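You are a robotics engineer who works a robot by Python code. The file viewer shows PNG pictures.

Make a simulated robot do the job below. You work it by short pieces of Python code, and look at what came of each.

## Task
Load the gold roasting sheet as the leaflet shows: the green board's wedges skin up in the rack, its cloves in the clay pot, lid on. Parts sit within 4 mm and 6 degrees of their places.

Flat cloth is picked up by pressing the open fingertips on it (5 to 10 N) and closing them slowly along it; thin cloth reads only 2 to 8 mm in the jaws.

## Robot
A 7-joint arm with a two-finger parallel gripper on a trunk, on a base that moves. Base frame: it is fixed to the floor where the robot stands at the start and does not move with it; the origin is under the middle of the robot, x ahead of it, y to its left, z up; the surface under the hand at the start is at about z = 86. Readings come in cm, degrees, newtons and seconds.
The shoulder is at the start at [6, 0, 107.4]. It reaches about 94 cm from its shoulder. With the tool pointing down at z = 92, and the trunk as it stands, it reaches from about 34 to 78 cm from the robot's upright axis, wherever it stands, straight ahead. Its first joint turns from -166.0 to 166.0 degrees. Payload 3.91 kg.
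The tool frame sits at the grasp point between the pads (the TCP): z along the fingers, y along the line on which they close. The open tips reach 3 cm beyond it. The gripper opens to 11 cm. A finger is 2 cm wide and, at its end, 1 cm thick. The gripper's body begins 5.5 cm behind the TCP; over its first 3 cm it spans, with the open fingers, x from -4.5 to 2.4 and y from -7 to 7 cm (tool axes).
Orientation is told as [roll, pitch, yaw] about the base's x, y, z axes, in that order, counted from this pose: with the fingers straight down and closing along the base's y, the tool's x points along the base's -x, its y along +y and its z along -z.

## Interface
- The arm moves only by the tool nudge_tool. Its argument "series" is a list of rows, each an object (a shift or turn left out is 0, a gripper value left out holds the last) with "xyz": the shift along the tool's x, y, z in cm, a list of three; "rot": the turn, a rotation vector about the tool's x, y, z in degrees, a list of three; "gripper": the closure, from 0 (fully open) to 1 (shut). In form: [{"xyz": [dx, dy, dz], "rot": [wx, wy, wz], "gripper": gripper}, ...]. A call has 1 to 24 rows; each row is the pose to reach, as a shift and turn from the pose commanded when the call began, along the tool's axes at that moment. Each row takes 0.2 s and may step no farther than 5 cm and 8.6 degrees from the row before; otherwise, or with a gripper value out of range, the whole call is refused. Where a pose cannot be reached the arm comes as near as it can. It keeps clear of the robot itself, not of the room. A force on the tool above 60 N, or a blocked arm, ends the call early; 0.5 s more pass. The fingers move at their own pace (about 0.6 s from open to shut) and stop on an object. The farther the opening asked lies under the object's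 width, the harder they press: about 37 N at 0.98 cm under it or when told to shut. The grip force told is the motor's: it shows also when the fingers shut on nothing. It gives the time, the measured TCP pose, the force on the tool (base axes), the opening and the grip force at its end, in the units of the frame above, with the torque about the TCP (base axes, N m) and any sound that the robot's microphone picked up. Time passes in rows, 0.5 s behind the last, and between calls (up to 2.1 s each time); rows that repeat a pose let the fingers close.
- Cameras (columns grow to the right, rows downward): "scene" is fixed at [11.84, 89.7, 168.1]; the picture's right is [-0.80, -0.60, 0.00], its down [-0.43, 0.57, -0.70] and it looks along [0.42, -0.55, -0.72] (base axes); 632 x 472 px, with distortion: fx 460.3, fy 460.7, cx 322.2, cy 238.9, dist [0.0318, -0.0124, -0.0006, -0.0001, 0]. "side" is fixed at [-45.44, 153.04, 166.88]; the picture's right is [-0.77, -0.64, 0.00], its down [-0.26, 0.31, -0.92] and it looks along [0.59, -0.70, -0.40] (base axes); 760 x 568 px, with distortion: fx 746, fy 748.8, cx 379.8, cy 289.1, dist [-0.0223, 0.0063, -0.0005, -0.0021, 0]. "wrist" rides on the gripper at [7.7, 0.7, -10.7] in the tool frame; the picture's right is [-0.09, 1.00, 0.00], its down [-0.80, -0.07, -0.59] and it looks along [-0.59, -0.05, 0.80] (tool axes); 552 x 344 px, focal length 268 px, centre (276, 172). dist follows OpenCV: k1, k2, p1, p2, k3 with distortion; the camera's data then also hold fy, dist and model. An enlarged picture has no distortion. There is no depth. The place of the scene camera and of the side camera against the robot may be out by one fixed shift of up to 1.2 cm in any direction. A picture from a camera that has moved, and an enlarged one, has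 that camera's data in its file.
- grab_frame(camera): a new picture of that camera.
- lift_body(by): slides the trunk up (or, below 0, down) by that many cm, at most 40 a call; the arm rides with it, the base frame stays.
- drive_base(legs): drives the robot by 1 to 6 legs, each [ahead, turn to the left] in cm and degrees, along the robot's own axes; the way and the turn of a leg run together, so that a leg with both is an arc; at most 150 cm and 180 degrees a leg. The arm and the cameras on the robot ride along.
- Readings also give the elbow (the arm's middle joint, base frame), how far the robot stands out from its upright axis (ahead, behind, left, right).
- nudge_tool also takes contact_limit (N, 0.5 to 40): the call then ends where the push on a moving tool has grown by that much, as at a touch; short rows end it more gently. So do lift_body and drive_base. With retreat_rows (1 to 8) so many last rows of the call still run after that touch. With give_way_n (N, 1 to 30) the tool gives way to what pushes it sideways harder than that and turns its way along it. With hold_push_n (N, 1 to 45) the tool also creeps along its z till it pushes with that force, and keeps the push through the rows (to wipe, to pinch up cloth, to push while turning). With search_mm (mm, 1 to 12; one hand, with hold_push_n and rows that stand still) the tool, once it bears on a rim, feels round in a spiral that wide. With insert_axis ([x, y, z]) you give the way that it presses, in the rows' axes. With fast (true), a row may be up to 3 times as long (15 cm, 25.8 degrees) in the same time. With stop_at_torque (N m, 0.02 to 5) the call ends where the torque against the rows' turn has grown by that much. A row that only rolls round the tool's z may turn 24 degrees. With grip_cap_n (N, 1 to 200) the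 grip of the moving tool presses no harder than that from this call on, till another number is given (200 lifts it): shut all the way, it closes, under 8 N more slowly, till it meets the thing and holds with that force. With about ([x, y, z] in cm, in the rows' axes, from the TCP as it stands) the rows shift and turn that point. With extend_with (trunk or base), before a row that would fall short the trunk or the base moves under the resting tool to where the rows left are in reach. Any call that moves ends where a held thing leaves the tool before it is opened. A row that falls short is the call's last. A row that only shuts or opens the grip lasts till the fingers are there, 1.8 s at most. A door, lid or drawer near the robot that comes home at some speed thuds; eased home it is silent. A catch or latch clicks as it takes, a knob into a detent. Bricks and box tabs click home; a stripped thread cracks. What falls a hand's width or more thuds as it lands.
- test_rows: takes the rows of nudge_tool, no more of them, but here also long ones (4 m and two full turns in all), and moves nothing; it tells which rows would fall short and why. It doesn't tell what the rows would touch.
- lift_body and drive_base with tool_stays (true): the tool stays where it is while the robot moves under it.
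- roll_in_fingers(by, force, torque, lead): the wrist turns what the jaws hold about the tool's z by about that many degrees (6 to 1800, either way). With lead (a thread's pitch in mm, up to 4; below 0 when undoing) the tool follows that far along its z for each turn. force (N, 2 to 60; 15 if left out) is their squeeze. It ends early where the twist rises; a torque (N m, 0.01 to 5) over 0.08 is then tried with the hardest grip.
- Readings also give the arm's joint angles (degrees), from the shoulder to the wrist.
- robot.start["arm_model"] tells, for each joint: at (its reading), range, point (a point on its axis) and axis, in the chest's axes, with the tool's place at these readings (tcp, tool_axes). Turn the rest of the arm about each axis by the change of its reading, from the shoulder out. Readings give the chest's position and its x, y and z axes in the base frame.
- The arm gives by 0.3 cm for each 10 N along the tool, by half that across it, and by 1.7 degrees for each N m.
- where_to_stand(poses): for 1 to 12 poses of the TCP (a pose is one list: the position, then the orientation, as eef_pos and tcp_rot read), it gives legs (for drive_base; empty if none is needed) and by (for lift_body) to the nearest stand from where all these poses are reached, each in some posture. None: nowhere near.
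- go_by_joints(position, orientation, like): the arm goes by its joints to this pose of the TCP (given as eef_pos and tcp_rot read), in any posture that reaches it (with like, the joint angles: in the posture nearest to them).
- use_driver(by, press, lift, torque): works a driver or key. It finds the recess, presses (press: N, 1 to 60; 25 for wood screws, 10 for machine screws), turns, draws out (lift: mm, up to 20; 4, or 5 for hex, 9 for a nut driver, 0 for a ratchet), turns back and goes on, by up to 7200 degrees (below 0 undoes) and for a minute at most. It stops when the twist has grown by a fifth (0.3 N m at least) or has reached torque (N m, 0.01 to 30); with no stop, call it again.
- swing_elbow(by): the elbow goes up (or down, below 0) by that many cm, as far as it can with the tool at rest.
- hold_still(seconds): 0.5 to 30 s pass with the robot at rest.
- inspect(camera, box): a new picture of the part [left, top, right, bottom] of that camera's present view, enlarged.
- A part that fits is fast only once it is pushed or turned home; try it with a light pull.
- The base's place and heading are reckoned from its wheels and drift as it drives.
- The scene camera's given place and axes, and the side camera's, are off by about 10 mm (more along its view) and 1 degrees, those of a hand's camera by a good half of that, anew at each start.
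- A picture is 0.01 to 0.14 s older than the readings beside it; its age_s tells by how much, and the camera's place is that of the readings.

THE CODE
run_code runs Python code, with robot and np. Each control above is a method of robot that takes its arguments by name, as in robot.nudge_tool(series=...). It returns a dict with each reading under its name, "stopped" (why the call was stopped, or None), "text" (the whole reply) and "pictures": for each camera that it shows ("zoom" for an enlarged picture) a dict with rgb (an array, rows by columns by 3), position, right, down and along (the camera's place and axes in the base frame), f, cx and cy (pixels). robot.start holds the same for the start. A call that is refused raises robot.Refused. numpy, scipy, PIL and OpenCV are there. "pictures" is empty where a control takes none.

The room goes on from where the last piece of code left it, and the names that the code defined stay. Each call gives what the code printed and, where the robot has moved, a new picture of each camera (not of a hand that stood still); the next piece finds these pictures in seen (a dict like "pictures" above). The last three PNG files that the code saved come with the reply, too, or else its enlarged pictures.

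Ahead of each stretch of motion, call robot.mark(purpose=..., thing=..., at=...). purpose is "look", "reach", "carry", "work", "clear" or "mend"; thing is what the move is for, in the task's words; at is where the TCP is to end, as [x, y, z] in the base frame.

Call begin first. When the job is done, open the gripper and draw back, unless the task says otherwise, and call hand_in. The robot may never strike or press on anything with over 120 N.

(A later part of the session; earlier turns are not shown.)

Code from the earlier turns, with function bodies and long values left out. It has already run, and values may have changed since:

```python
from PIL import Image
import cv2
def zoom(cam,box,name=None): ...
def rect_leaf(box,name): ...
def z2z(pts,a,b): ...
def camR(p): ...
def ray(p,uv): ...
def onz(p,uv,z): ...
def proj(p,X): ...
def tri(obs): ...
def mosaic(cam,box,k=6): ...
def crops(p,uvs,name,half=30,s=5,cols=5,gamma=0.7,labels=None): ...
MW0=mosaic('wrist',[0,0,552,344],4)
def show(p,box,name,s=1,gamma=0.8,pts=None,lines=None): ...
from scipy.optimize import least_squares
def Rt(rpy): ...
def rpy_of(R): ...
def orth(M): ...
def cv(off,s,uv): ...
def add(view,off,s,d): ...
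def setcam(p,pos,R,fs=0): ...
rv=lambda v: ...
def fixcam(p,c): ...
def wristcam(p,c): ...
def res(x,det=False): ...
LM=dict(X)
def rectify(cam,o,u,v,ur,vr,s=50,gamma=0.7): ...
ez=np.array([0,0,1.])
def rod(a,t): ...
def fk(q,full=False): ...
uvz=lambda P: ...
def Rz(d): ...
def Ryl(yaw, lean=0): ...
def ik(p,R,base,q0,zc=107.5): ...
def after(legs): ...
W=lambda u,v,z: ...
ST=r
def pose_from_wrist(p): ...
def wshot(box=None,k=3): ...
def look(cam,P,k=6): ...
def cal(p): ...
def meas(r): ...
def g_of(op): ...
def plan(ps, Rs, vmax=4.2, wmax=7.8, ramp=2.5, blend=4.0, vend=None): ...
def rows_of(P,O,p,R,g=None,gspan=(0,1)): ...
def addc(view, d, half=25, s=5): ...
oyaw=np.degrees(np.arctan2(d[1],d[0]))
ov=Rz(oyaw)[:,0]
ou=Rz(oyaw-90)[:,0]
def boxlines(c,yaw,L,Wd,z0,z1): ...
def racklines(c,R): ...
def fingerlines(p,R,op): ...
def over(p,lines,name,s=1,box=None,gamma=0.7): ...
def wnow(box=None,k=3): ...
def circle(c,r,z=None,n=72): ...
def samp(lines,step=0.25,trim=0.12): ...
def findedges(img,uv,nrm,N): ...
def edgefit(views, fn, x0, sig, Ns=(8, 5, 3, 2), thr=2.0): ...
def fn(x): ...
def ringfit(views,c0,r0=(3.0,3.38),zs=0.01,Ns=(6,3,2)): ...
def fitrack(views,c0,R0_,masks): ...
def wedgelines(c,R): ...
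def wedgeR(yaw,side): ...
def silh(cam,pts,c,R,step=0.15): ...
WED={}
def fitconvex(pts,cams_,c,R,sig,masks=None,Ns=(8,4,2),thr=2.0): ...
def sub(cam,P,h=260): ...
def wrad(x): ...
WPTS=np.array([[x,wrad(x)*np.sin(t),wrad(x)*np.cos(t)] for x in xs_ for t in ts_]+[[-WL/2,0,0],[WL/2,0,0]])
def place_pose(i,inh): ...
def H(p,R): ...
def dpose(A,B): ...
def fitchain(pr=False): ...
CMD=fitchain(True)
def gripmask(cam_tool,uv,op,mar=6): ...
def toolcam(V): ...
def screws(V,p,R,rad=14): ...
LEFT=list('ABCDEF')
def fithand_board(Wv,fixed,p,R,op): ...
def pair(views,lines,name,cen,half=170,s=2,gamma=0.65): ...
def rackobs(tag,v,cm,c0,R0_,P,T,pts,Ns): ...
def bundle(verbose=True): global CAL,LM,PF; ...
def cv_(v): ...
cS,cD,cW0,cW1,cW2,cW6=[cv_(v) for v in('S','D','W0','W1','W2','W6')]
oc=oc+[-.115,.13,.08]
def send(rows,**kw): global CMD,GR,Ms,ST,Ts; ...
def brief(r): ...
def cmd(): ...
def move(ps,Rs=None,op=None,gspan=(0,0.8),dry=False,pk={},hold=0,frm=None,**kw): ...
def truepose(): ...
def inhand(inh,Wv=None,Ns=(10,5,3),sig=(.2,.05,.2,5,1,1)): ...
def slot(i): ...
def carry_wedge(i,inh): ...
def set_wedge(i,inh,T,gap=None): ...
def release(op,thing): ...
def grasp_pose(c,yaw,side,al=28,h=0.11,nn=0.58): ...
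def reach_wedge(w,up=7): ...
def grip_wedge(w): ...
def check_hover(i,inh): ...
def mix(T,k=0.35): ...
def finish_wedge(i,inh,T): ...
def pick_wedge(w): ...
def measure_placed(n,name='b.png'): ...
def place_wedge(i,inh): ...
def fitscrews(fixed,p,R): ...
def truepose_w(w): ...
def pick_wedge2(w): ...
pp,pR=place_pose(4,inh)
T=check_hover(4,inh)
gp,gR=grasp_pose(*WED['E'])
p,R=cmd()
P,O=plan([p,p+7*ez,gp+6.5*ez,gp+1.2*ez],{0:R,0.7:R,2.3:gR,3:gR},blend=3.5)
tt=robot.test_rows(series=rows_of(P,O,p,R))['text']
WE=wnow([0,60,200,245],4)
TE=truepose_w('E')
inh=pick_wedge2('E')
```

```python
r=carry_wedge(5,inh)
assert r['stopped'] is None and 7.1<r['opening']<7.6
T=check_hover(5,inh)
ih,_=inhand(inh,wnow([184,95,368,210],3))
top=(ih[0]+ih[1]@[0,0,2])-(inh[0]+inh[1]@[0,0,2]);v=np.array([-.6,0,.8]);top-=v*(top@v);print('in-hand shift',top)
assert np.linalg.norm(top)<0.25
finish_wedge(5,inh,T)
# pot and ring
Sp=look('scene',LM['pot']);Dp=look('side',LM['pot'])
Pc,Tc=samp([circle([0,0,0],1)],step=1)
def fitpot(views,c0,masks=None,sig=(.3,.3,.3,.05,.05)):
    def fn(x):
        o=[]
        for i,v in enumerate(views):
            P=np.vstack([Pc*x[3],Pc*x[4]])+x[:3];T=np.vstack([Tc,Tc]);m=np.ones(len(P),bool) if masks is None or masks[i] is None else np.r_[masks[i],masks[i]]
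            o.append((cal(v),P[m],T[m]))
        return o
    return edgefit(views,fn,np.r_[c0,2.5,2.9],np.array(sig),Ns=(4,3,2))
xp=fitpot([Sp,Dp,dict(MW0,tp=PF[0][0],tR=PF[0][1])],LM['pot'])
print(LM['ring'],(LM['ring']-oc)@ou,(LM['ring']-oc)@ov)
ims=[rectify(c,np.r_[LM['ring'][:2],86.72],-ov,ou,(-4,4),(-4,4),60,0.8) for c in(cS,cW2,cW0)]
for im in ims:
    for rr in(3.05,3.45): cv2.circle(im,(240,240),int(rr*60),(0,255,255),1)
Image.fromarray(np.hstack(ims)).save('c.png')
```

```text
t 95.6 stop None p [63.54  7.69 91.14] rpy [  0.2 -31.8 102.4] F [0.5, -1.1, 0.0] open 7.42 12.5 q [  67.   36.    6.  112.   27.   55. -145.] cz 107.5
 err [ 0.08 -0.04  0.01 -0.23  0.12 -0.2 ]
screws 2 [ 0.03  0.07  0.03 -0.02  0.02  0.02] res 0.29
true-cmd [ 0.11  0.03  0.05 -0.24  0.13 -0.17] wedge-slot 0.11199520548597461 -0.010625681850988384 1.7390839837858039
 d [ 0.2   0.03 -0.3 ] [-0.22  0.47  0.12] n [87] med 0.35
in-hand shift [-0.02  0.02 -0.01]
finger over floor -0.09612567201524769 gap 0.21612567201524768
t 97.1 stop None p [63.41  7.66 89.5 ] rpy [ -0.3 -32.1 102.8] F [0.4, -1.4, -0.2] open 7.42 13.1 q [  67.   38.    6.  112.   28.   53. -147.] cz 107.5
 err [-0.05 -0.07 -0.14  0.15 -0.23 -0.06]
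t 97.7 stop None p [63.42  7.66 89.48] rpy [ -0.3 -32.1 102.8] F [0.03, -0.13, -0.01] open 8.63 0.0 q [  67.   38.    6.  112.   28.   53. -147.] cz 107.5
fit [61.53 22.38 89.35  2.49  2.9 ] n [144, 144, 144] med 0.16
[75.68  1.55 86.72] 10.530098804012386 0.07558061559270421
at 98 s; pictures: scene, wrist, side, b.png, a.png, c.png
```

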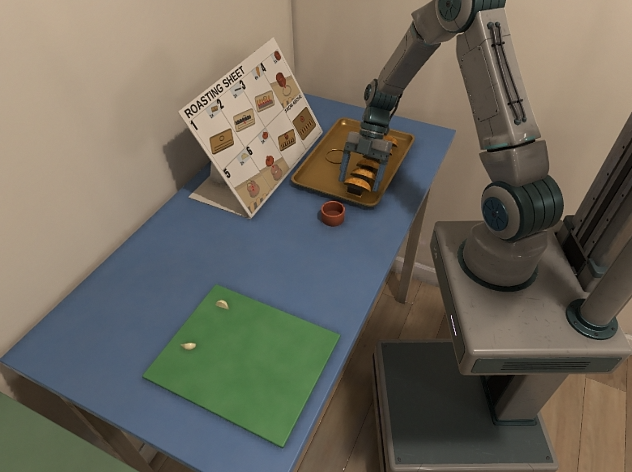

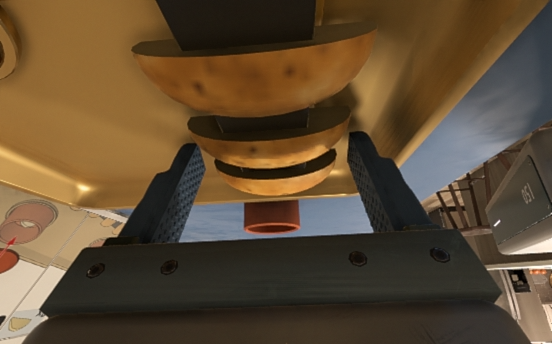

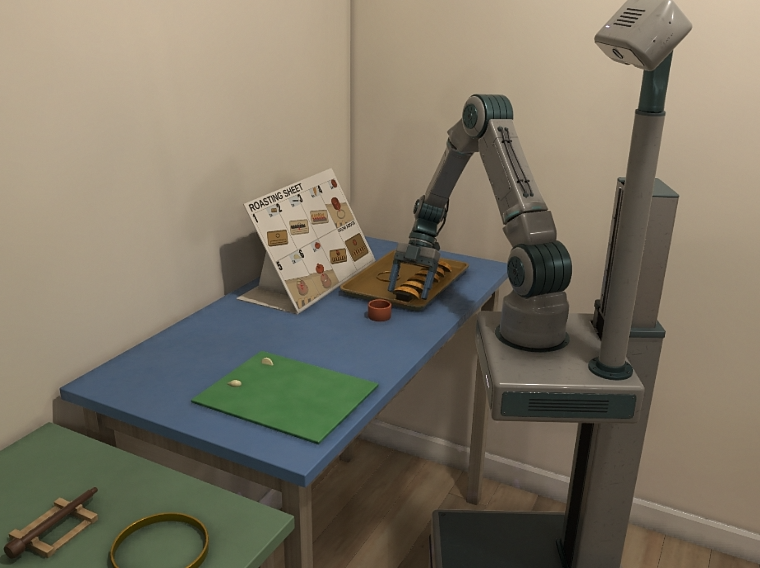

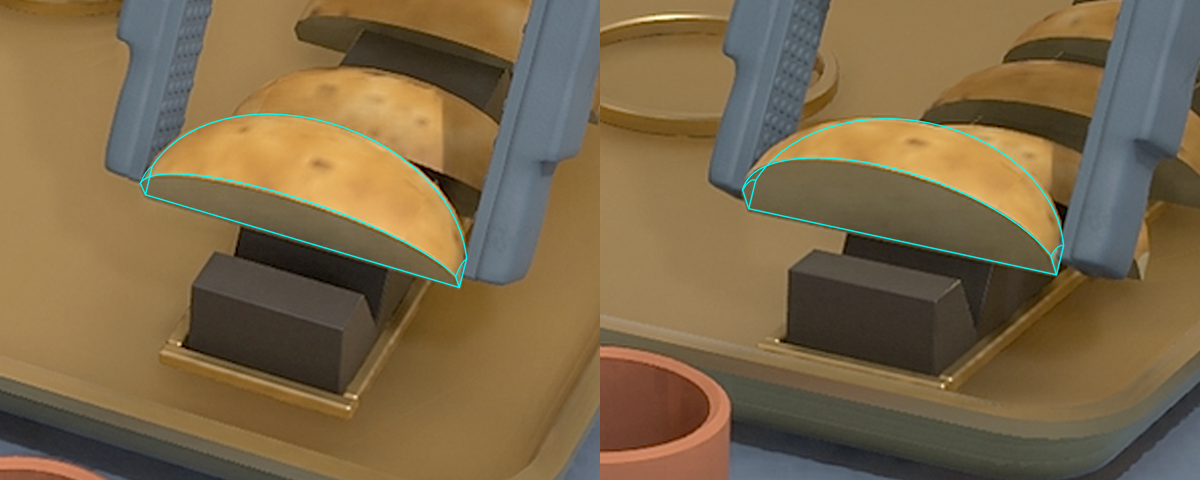

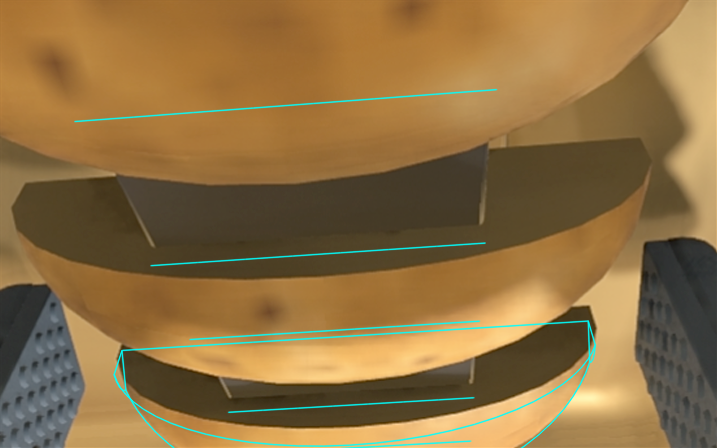

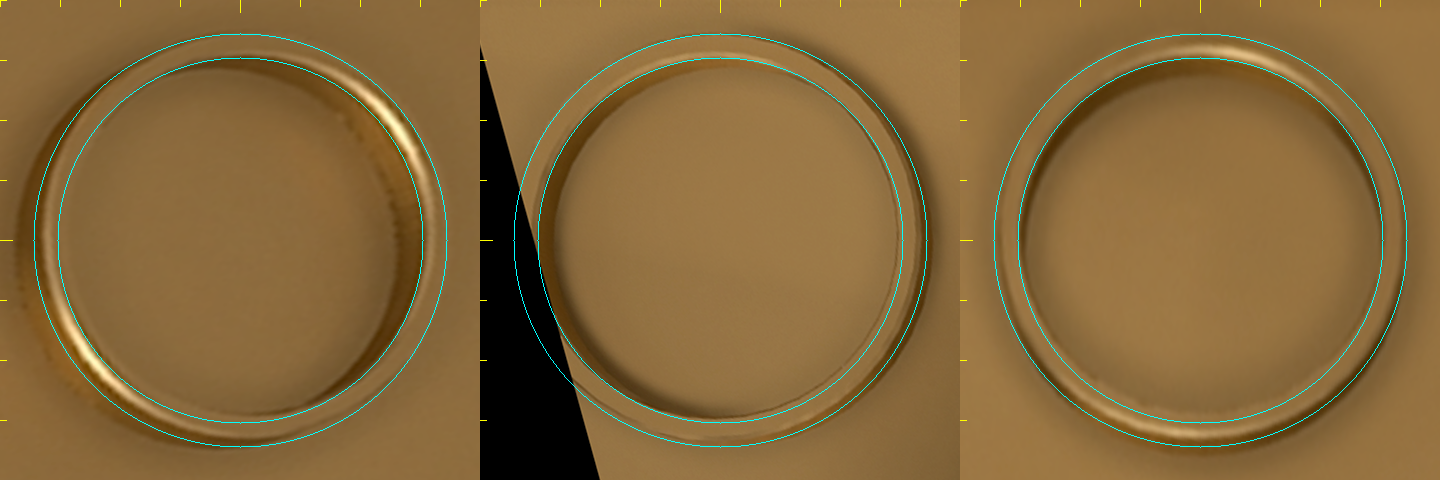

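```python
ringc=LM['ring']+0.05*ou+0.01*ov
gp=np.r_[xp[:2],90.25];gR=Ryl(oyaw);p,R=cmd()
robot.mark(purpose="reach",thing="clay pot",at=gp.tolist())
r=move([p+6.5*ez,gp+6*ez,gp],{0.7:None,2.2:gR,3:gR},op=7.8,gspan=(0.4,0.7),pk=dict(vmax=3,blend=3,ramp=3))
T,Sv,Dv=truepose();e=dpose(H(*T),H(gp,gR));print(e)
assert abs(e[:3]).max()<0.35
r=send([{'gripper':1.0}],grip_cap_n=15)
assert 5.4<r['opening']<6
p,R=cmd();pp=np.r_[ringc[:2],90.25+0.37]
robot.mark(purpose="carry",thing="clay pot",at=pp.tolist())
r=move([p+6.5*ez,pp+6*ez,pp+0.9*ez],gR,pk=dict(vmax=3,blend=2.5,ramp=3))
T,Sv,Dv=truepose();Wv=wnow([184,70,368,245],3);Wv['tp'],Wv['tR']=T
pc=T[0]-0.9*ez;mm=np.abs(Pc@ov)>0.55
x=fitpot([Sv,Dv,Wv],pc,[(Pc@ov)>0.45,mm&((Pc@ov>0)|(Pc@ou>0)),mm&(Pc@ov<0)],sig=(.3,.3,.3,.001,.001));pc=x[:3]
print('pot-ring u,v',(pc-ringc)@ou,(pc-ringc)@ov,'z',pc[2],'true-cmd',dpose(H(*T),CMD))
ls=[circle(pc,2.9),circle(pc,2.49),circle(ringc,3.42,86.72)]
over(Wv,ls,'a.png',1.6);pair([Sv,Dv],ls,'b.png',pc-2*ez,150,2.5)
```

```text
t 100.4 stop None p [61.47 22.36 90.26] rpy [  0.    0.1 102.5] F [0.1, 0.6, 0.3] open 7.91 0.0 q [ 29.  26.  -0. 127.   0.  28. -93.] cz 107.5
 err [-0.06 -0.02  0.01 -0.1  -0.02 -0.2 ]
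screws 2 [ 0.03  0.04  0.04 -0.01  0.02 -0.02] res 0.23
[-0.03  0.01  0.05 -0.11  0.   -0.22]
t 102.0 stop None p [61.48 22.38 90.25] rpy [  0.    0.1 102.5] F [0.08, 0.25, 0.15] open 5.73 14.3 q [ 29.  26.  -0. 127.   0.  28. -93.] cz 107.5
t 105.6 stop None p [75.83  1.58 91.61] rpy [ -0.1   0.1 102.5] F [-0.4, 0.9, -0.2] open 5.67 14.1 q [  51.   40.   -3.   94.    3.   45. -120.] cz 107.5
 err [ 0.1   0.01  0.09 -0.08 -0.12 -0.2 ]
screws 2 [-0.09 -0.05 -0.05  0.01 -0.03  0.05] res 0.35
fit [75.75  1.47 90.61  2.5   2.91] n [50, 68, 46] med 0.23
pot-ring u,v 0.0032865677096706293 -0.10275238514242505 z 90.60806315833054 true-cmd [ 0.01 -0.04  0.04 -0.06 -0.14 -0.15]
at 106 s; pictures: scene, wrist, side, a.png, b.png
```

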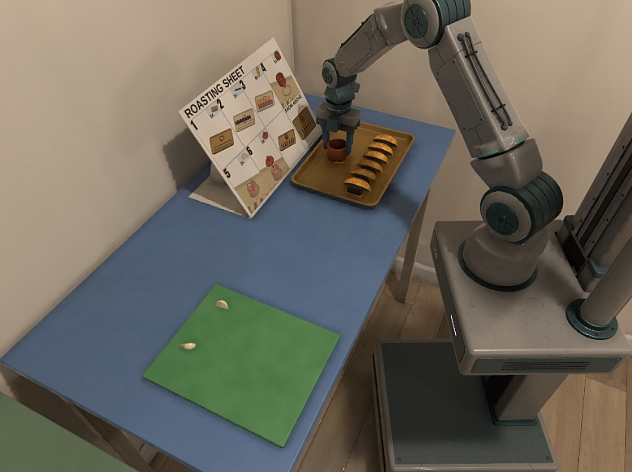

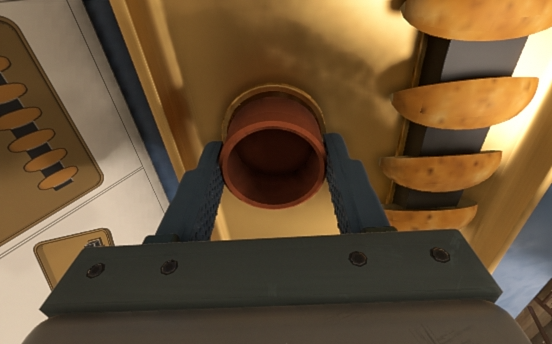

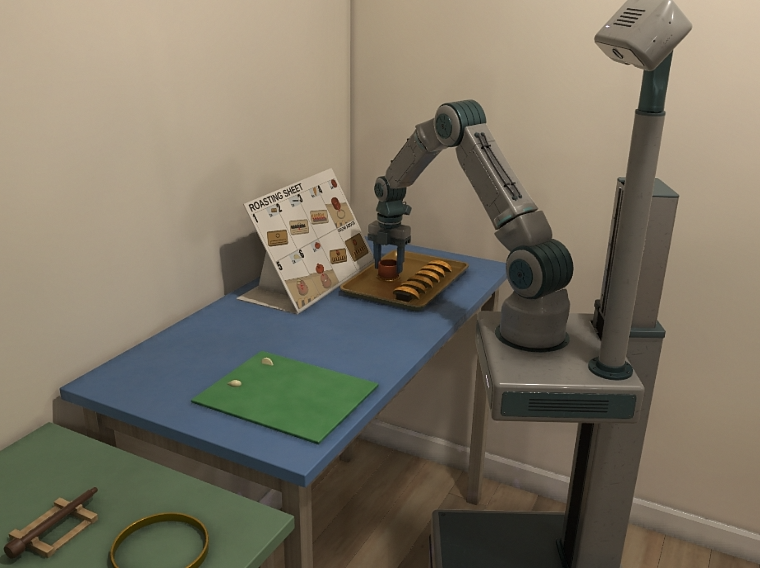

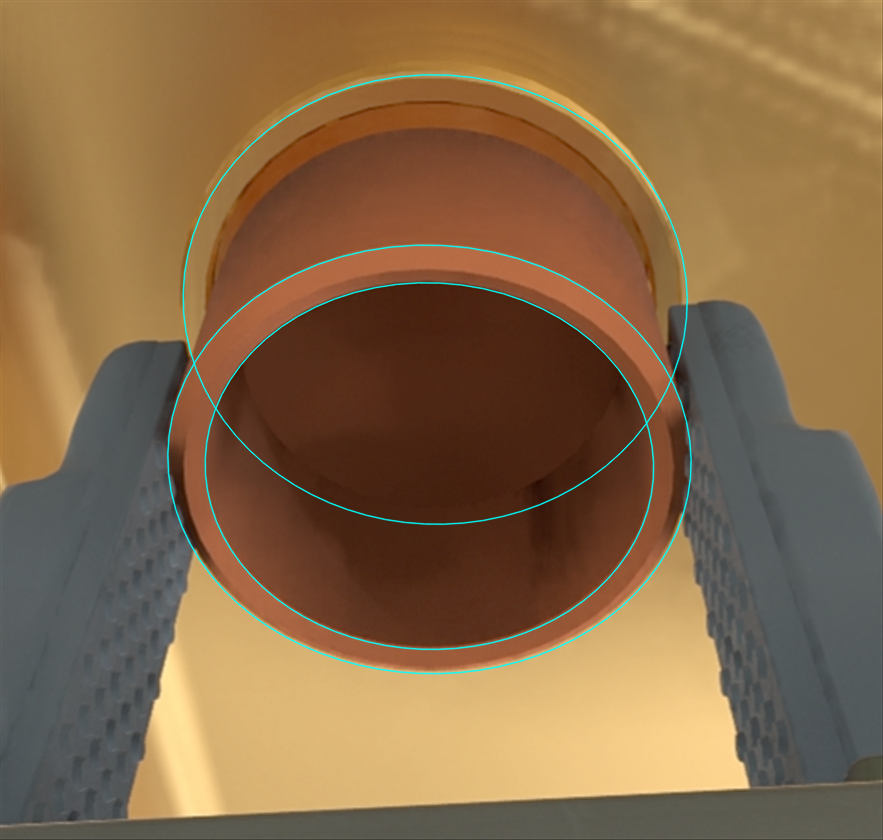

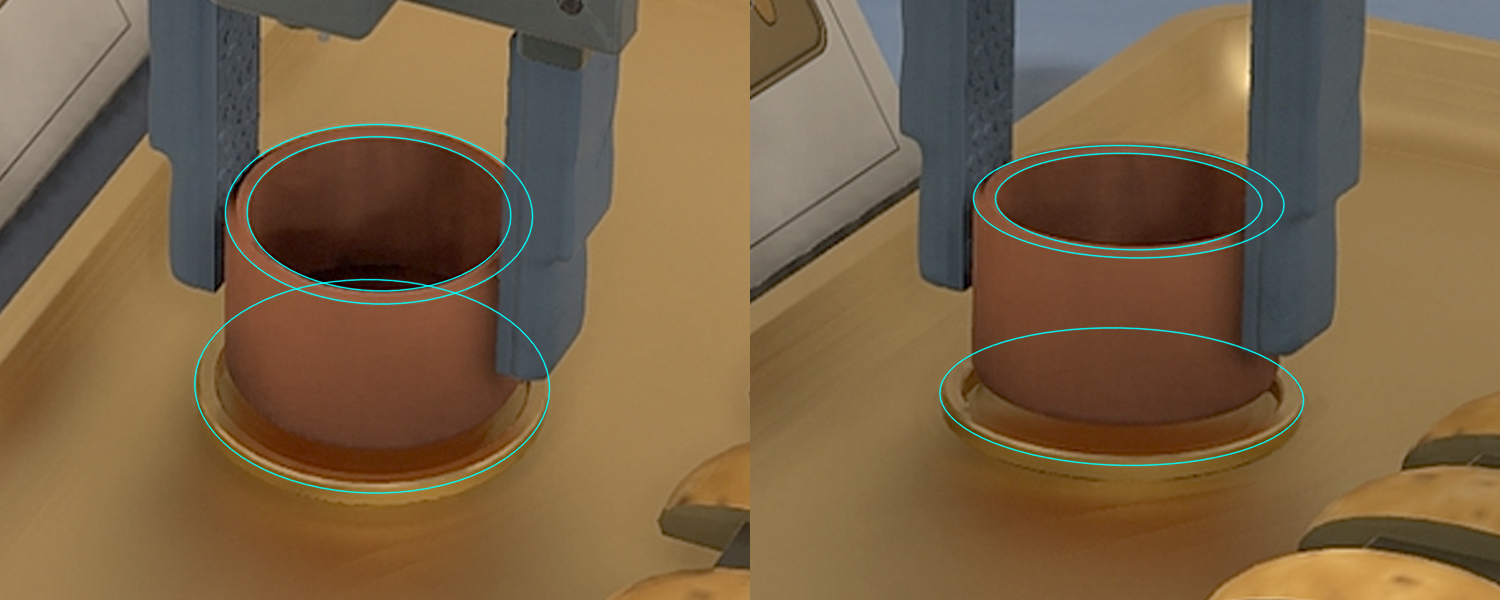

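```python
p,R=cmd();d=0.07*ov
r=move([p+d-0.4*ez,p+d-0.95*ez],R,pk=dict(vmax=0.35,ramp=1.5,blend=0.2),contact_limit=5)
T,Sv,Dv=truepose()
x=fitpot([Sv,Dv],T[0]-0.95*ez,[(Pc@ov)>0.45,mm&((Pc@ov>0)|(Pc@ou>0))],sig=(.3,.3,.3,.001,.001));pc=x[:3]
print('pot-ring u,v',(pc-ringc)@ou,(pc-ringc)@ov,'z',pc[2],'true-cmd',dpose(H(*T),CMD))
pair([Sv,Dv],[],'b.png',pc-2*ez,150,2.5)
```

```text
t 106.9 stop None p [75.73  1.61 90.65] rpy [  0.    0.1 102.5] F [0.5, -0.1, 2.6] open 5.67 14.6 q [  51.   41.   -3.   95.    3.   44. -120.] cz 107.5
 err [ 0.02 -0.03  0.07 -0.09 -0.02 -0.2 ]
screws 2 [-0.05  0.01  0.04  0.   -0.02  0.  ] res 0.24
fit [75.63  1.64 89.8   2.5   2.9 ] n [50, 68] med 0.34
pot-ring u,v -0.07860986894078074 0.09249920801843836 z 89.79827555068552 true-cmd [-0.03 -0.01  0.11 -0.09 -0.04 -0.19]
at 107 s; pictures: scene, wrist, side, b.png
```

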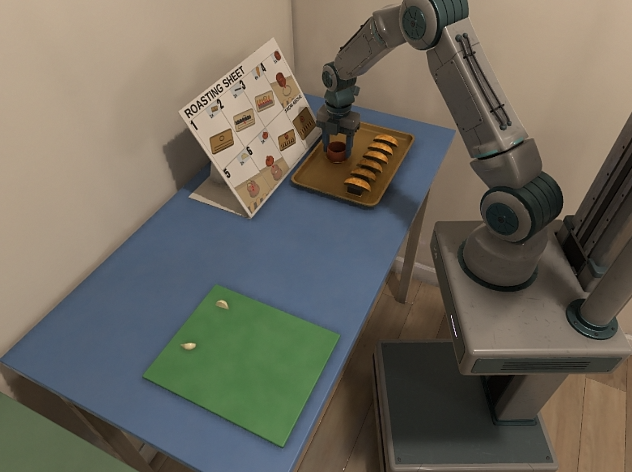

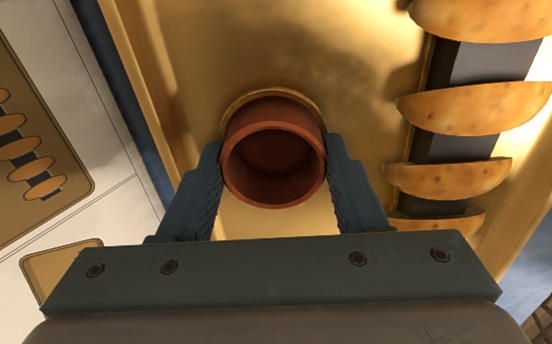

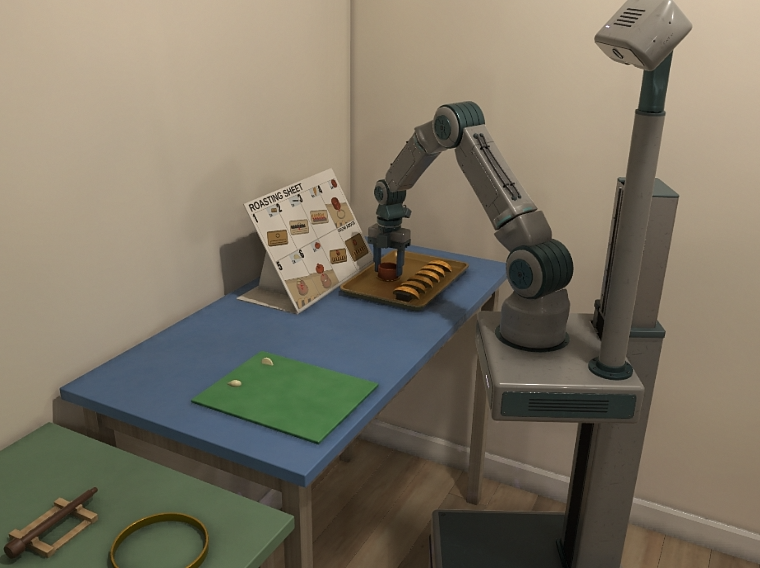

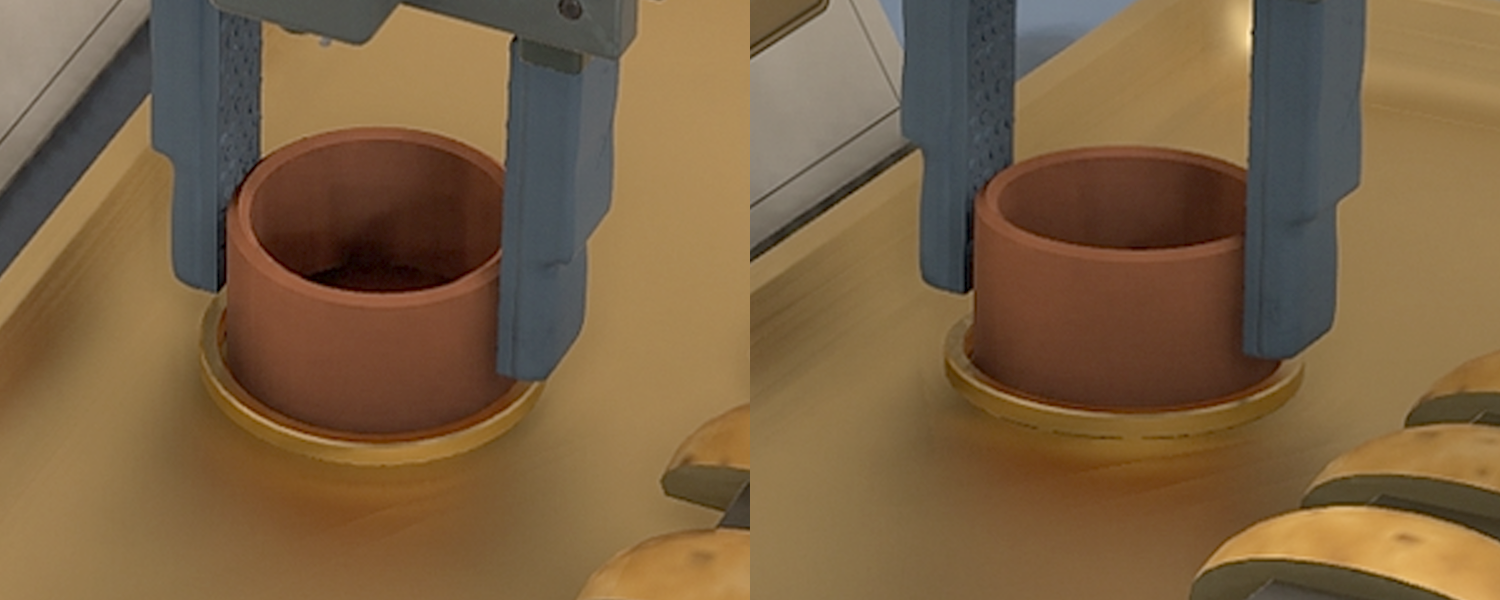

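```python
a,b=LM['c10'].copy(),LM['c11'].copy();a[2]=b[2]=86.70;u=(a-b)/np.linalg.norm(a-b);n=np.cross(ez,u);print(a,b,np.linalg.norm(a-b),np.degrees(np.arctan2(u[1],u[0])))
ims=[]
for th in (65,75,85):
    v=n*np.cos(np.radians(th))+ez*np.sin(np.radians(th))
    ims.append(np.vstack([rectify(c,(a+b)/2,u,v,(-2,2),(-.3,1.9),120) for c in(cS,cD)]))
Image.fromarray(np.hstack(ims)).save('a.png')
cE=cal(WE);a2=onz(cE,(458,170),86.7);b2=onz(cE,(618,103),86.7);u2=(a2-b2)/np.linalg.norm(a2-b2);print(a2,b2,np.linalg.norm(a2-b2),np.degrees(np.arctan2(u2[1],u2[0])))
Image.fromarray(rectify(cE,(a2+b2)/2,u2,np.cross(ez,u2),(-2,2),(-.3,1.9),150)).save('b.png')
lu=LM['gBR']-LM['gBL'];lu/=np.linalg.norm(lu);lv=LM['m2']-LM['g2'];lv/=np.linalg.norm(lv)
Image.fromarray(np.hstack([rectify(c,LM['gBL'],lu,lv,ur,(0,10),75,0.9) for c,ur in((cW0,(1.5,8.5)),(cS,(1.5,8.5)),(cS,(11.5,18.5)))])).save('c.png')
```

```text
[61.84 58.08 86.7 ] [64.68 58.86 86.7 ] 2.944841951684609 -164.49395467455685
[63.13 69.46 86.7 ] [60.87 67.59 86.7 ] 2.930442158589816 39.59145362867062
at 107 s; pictures: a.png, b.png, c.png
```

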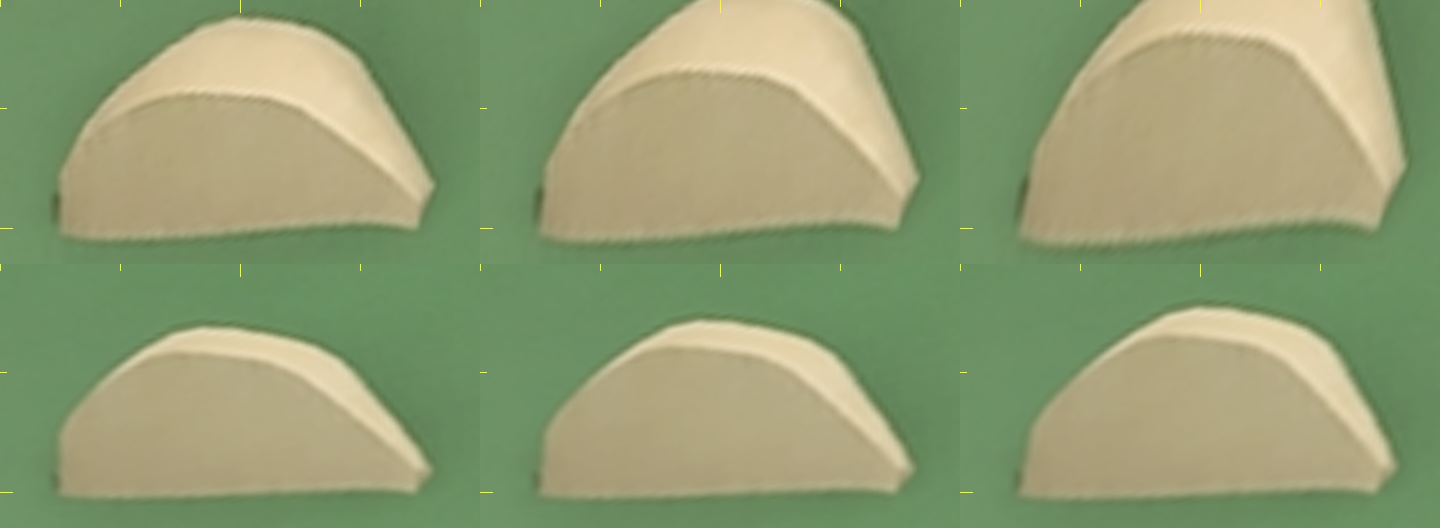

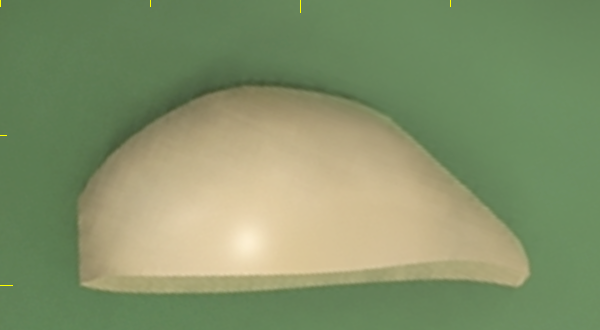

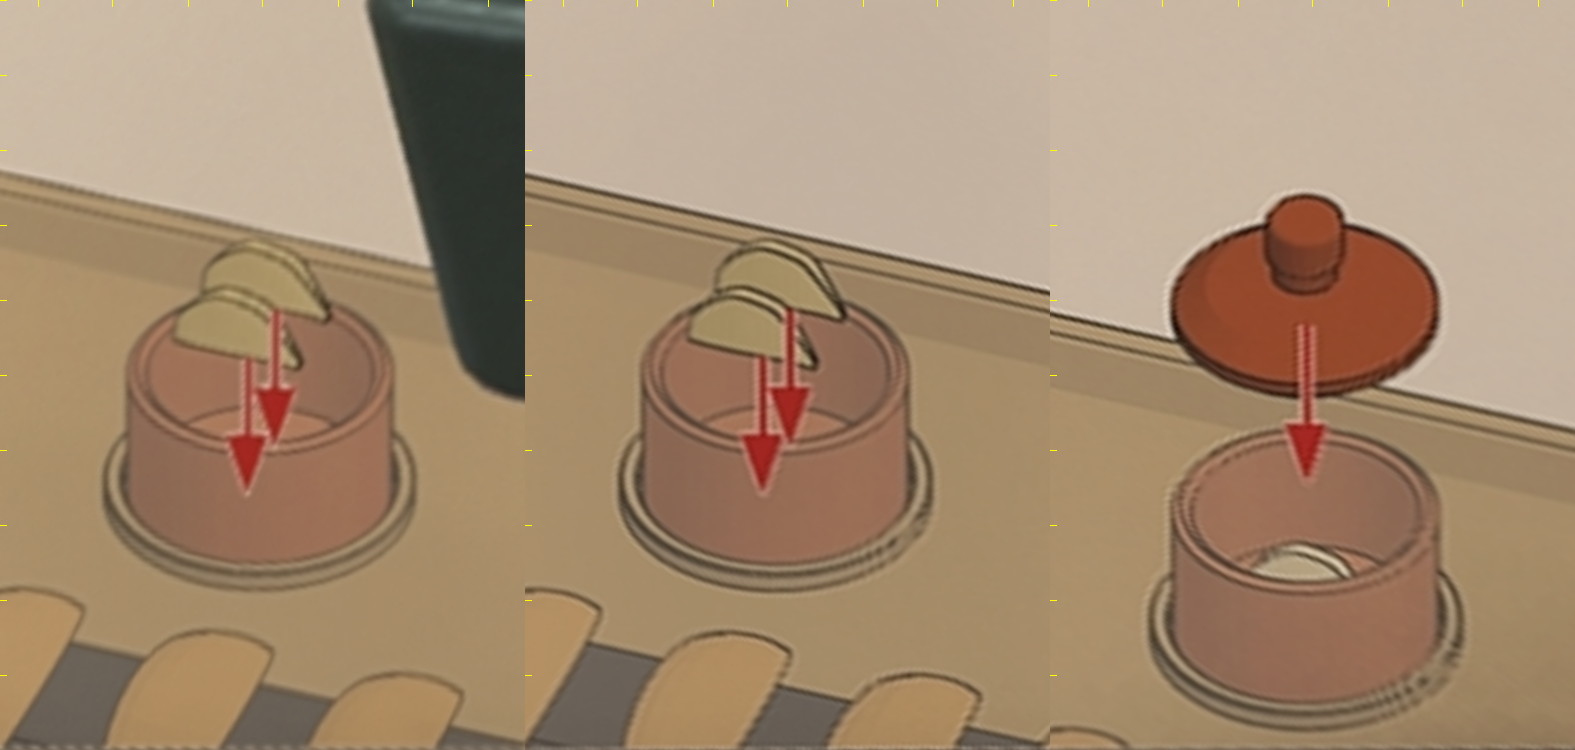

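```python
prof=np.array([(-1.47,.55),(-1.2,.87),(-.8,1.16),(-.35,1.32),(.1,1.27),(.5,1.13),(1.0,.72),(1.47,.27)])
CPTS=np.array([[x,r_*np.cos(t),r_*np.sin(t)] for x,r_ in prof for t in np.radians(np.linspace(0,69,8))]+[[-1.47,0,0],[1.47,0,0]])
def clovelines(c,R):
    return [np.array([[-1.47,0,0]]+[[x,r_*np.cos(t),r_*np.sin(t)] for x,r_ in prof]+[[1.47,0,0],[-1.47,0,0]])@R.T+c for t in np.radians([0,69])]
CL={}
CL[1]=fitconvex(CPTS,[sub(k,(a+b)/2,150) for k in(cS,cD,cW6)],(a+b)/2,Rz(-164.5),[.1,.1,.003,.01,.01,2],Ns=(4,3,2))
CL[2]=fitconvex(CPTS,[sub(k,(a2+b2)/2,150) for k in(cS,cD,cE)],(a2+b2)/2,Rz(39.6),[.1,.1,.003,.01,.01,2],Ns=(4,3,2))
yawof=lambda R:np.degrees(np.arctan2(R[1,0],R[0,0]))
def clove_grasp(k):
    c,R=CL[k];y=yawof(R);return np.r_[(c+Rz(y)@[0,0.3,0])[:2],89.70],Ryl(y+90)
def reach_clove(k,up):
    gp,gR=clove_grasp(k);p,R=cmd()
    robot.mark(purpose="reach",thing="clove",at=gp.tolist())
    return move([p+up*ez,gp+6*ez,gp+1.0*ez],{0.8:None,2.3:gR,3:gR},op=4.2,gspan=(0.25,0.7),pk=dict(blend=2.5))
r=release(7.2,'clay pot')
r=reach_clove(2,6)
def clove_view(k):
    T,Sv,Dv=truepose();Wv=wnow([207,95,345,181],4);Wv['tp'],Wv['tR']=T
    over(Wv,clovelines(*CL[k]),'a.png',1.6);pair([Sv,Dv],[],'c.png',T[0]-2.5*ez,100,3)
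    print(dpose(H(*T),H(*clove_grasp(k))));return T
T=clove_view(2)
o=measure_placed(6)
Sp=look('scene',ringc);Dp=look('side',ringc);xp2=fitpot([Sp,Dp],np.r_[ringc[:2],89.75],sig=(.3,.3,.02,.001,.001));print((xp2[:3]-ringc)@ou,(xp2[:3]-ringc)@ov)
```

```text
d [ 0.07 -0.05 -0.02] [ 0.   -0.    1.23] n [51, 51, 47] med 0.89
 d [-0.01  0.01 -0.  ] [-0.    0.    1.08] n [55, 55, 51] med 0.77
t 107.5 stop None p [75.75  1.64 90.57] rpy [  0.    0.1 102.5] F [-0.4, -0.12, 0.98] open 7.18 0.1 q [  51.   41.   -3.   95.    3.   44. -120.] cz 107.49
t 112.3 stop None p [61.79 68.95 90.6 ] rpy [  0.2   0.3 130.6] F [0.0, 0.1, 0.1] open 4.11 0.1 q [-11.  57.   8.  63.  -8.  61. -73.] cz 107.52
 err [-0.    0.18 -0.1  -0.36 -0.04 -0.08]
screws 2 [ 0.02 -0.03 -0.    0.04 -0.04 -0.04] res 0.4
[ 0.02  0.15  0.9  -0.32 -0.08 -0.12]
0 d(u,v,z) [ 0.02 -0.05  0.  ] roll,pitch,yaw [-0.65 -0.74  1.76]
1 d(u,v,z) [ 0.25 -0.32 -0.12] roll,pitch,yaw [-0.59 -1.31  2.71]
2 d(u,v,z) [ 0.03 -0.32 -0.12] roll,pitch,yaw [-1.06 -0.74  1.99]
3 d(u,v,z) [ 0.07 -0.25 -0.09] roll,pitch,yaw [-0.8  -0.73  1.45]
4 d(u,v,z) [-0.08  0.06  0.05] roll,pitch,yaw [-0.91 -0.56  0.94]
5 d(u,v,z) [ 0.01 -0.1  -0.01] roll,pitch,yaw [-1.18 -0.61  1.07]
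fit [75.69  1.54 89.75  2.5   2.9 ] n [57, 144] med 0.38
-0.045542975647543324 -0.015136588896491056
at 112 s; pictures: scene, wrist, side, a.png, c.png, b.png
```

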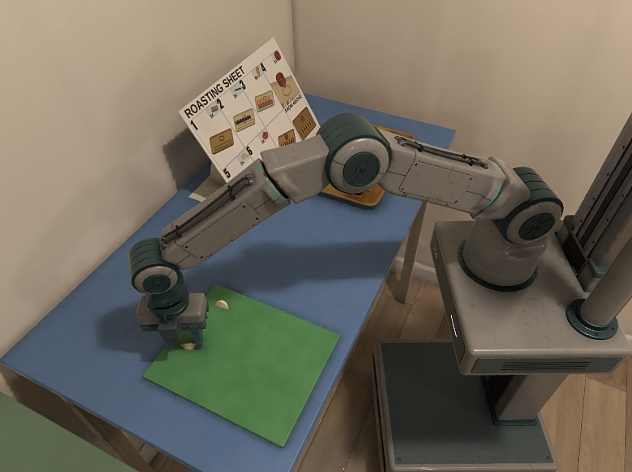

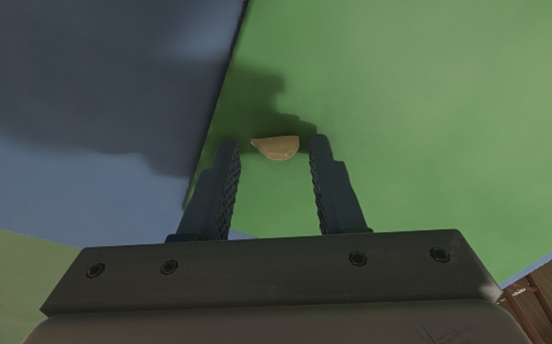

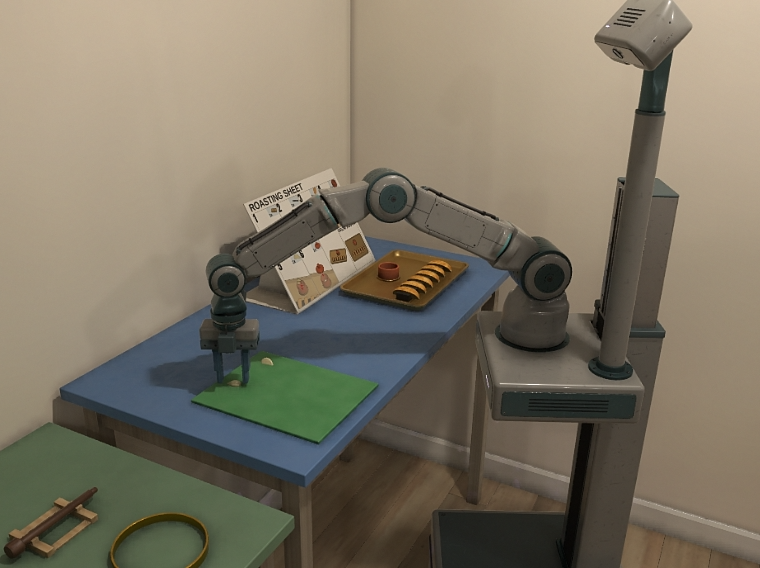

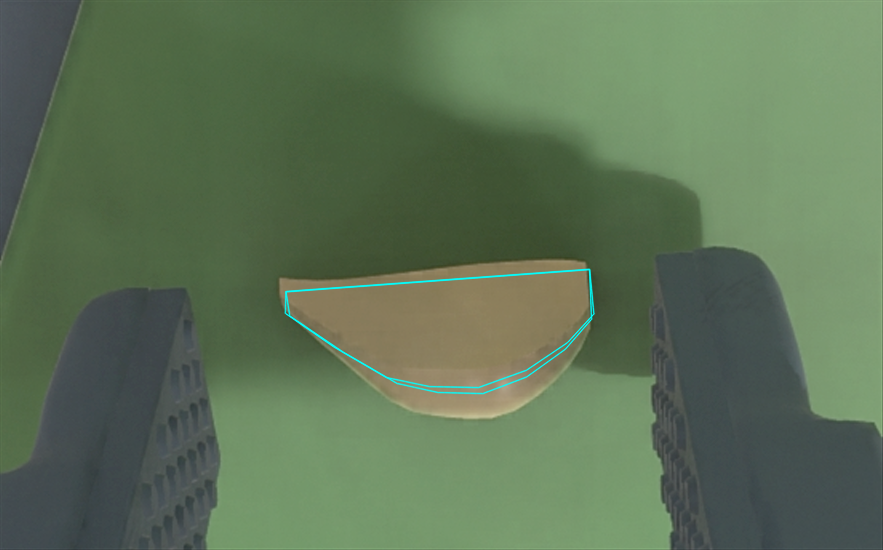

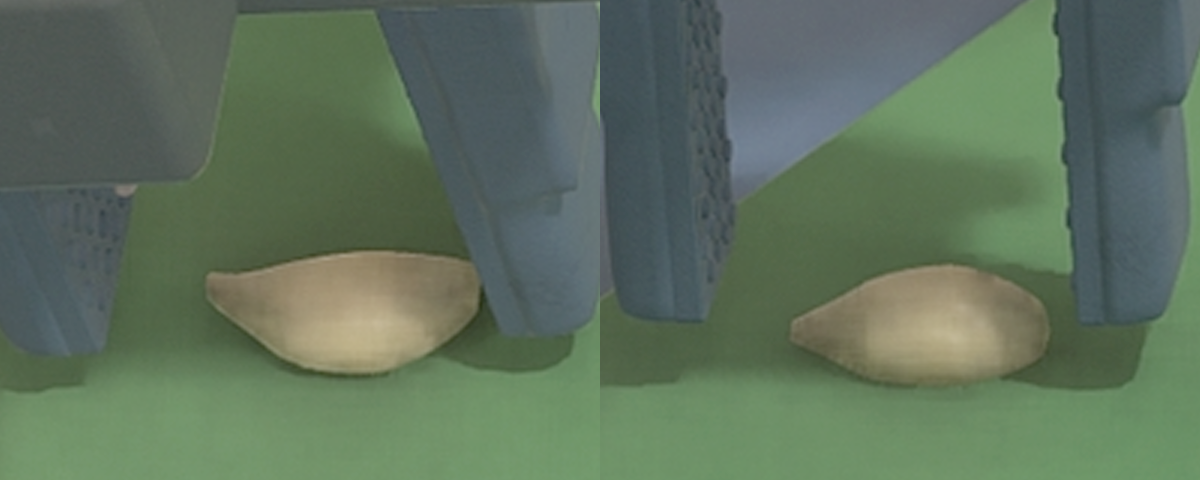

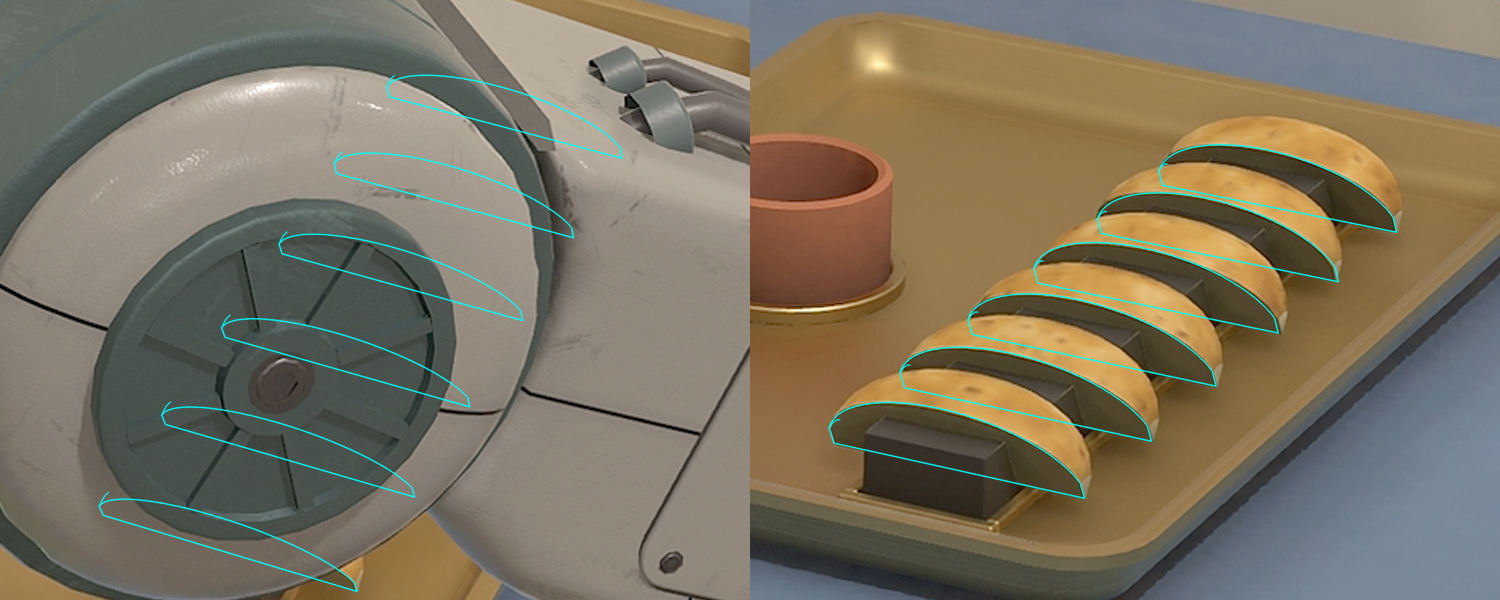

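```python
def pick_clove(k,T):
    gp,gR=clove_grasp(k)
    r=move([gp+0.5*ez,gp-0.02*ez],{1:gR,2:gR},frm=mix(T,0.35),pk=dict(vmax=0.4,ramp=1.5,blend=0.3),contact_limit=6)
    T,Sv,Dv=truepose();e=dpose(H(*T),H(gp,gR));print('grasp err',e)
    d=np.array([0,0,-e[2]]) if (e[2]>0.06 and r['wrist_force'][2]<1.5) else np.zeros(3)
    rows=[{'xyz':(T[1].T@d).tolist()},{'xyz':(T[1].T@d).tolist(),'gripper':1.0}] if d.any() else [{'gripper':1.0}]
    r=send(rows,grip_cap_n=8)
    return clove_view(k)
T=pick_clove(2,T)
```

```text
t 113.3 stop None p [61.86 68.75 89.8 ] rpy [  0.1  -0.2 130.5] F [-1.2, -1.2, 2.9] open 4.08 0.0 q [-11.  58.   8.  64.  -8.  60. -73.] cz 107.53
 err [ 0.07 -0.02  0.12  0.09  0.21 -0.18]
screws 2 [-0.09 -0.01 -0.06  0.01 -0.03  0.02] res 0.55
grasp err [-0.03 -0.03  0.04  0.1   0.18 -0.16]
t 114.5 stop None p [61.88 68.78 89.8 ] rpy [  0.1  -0.1 130.5] F [-0.27, -0.18, 2.7] open 2.9 10.2 q [-11.  58.   8.  63.  -8.  60. -73.] cz 107.52
screws 2 [-0.11 -0.02 -0.06  0.04 -0.06 -0.  ] res 0.61
[-0.02 -0.01  0.04  0.05  0.08 -0.18]
at 115 s; pictures: scene, wrist, side, a.png, c.png
```

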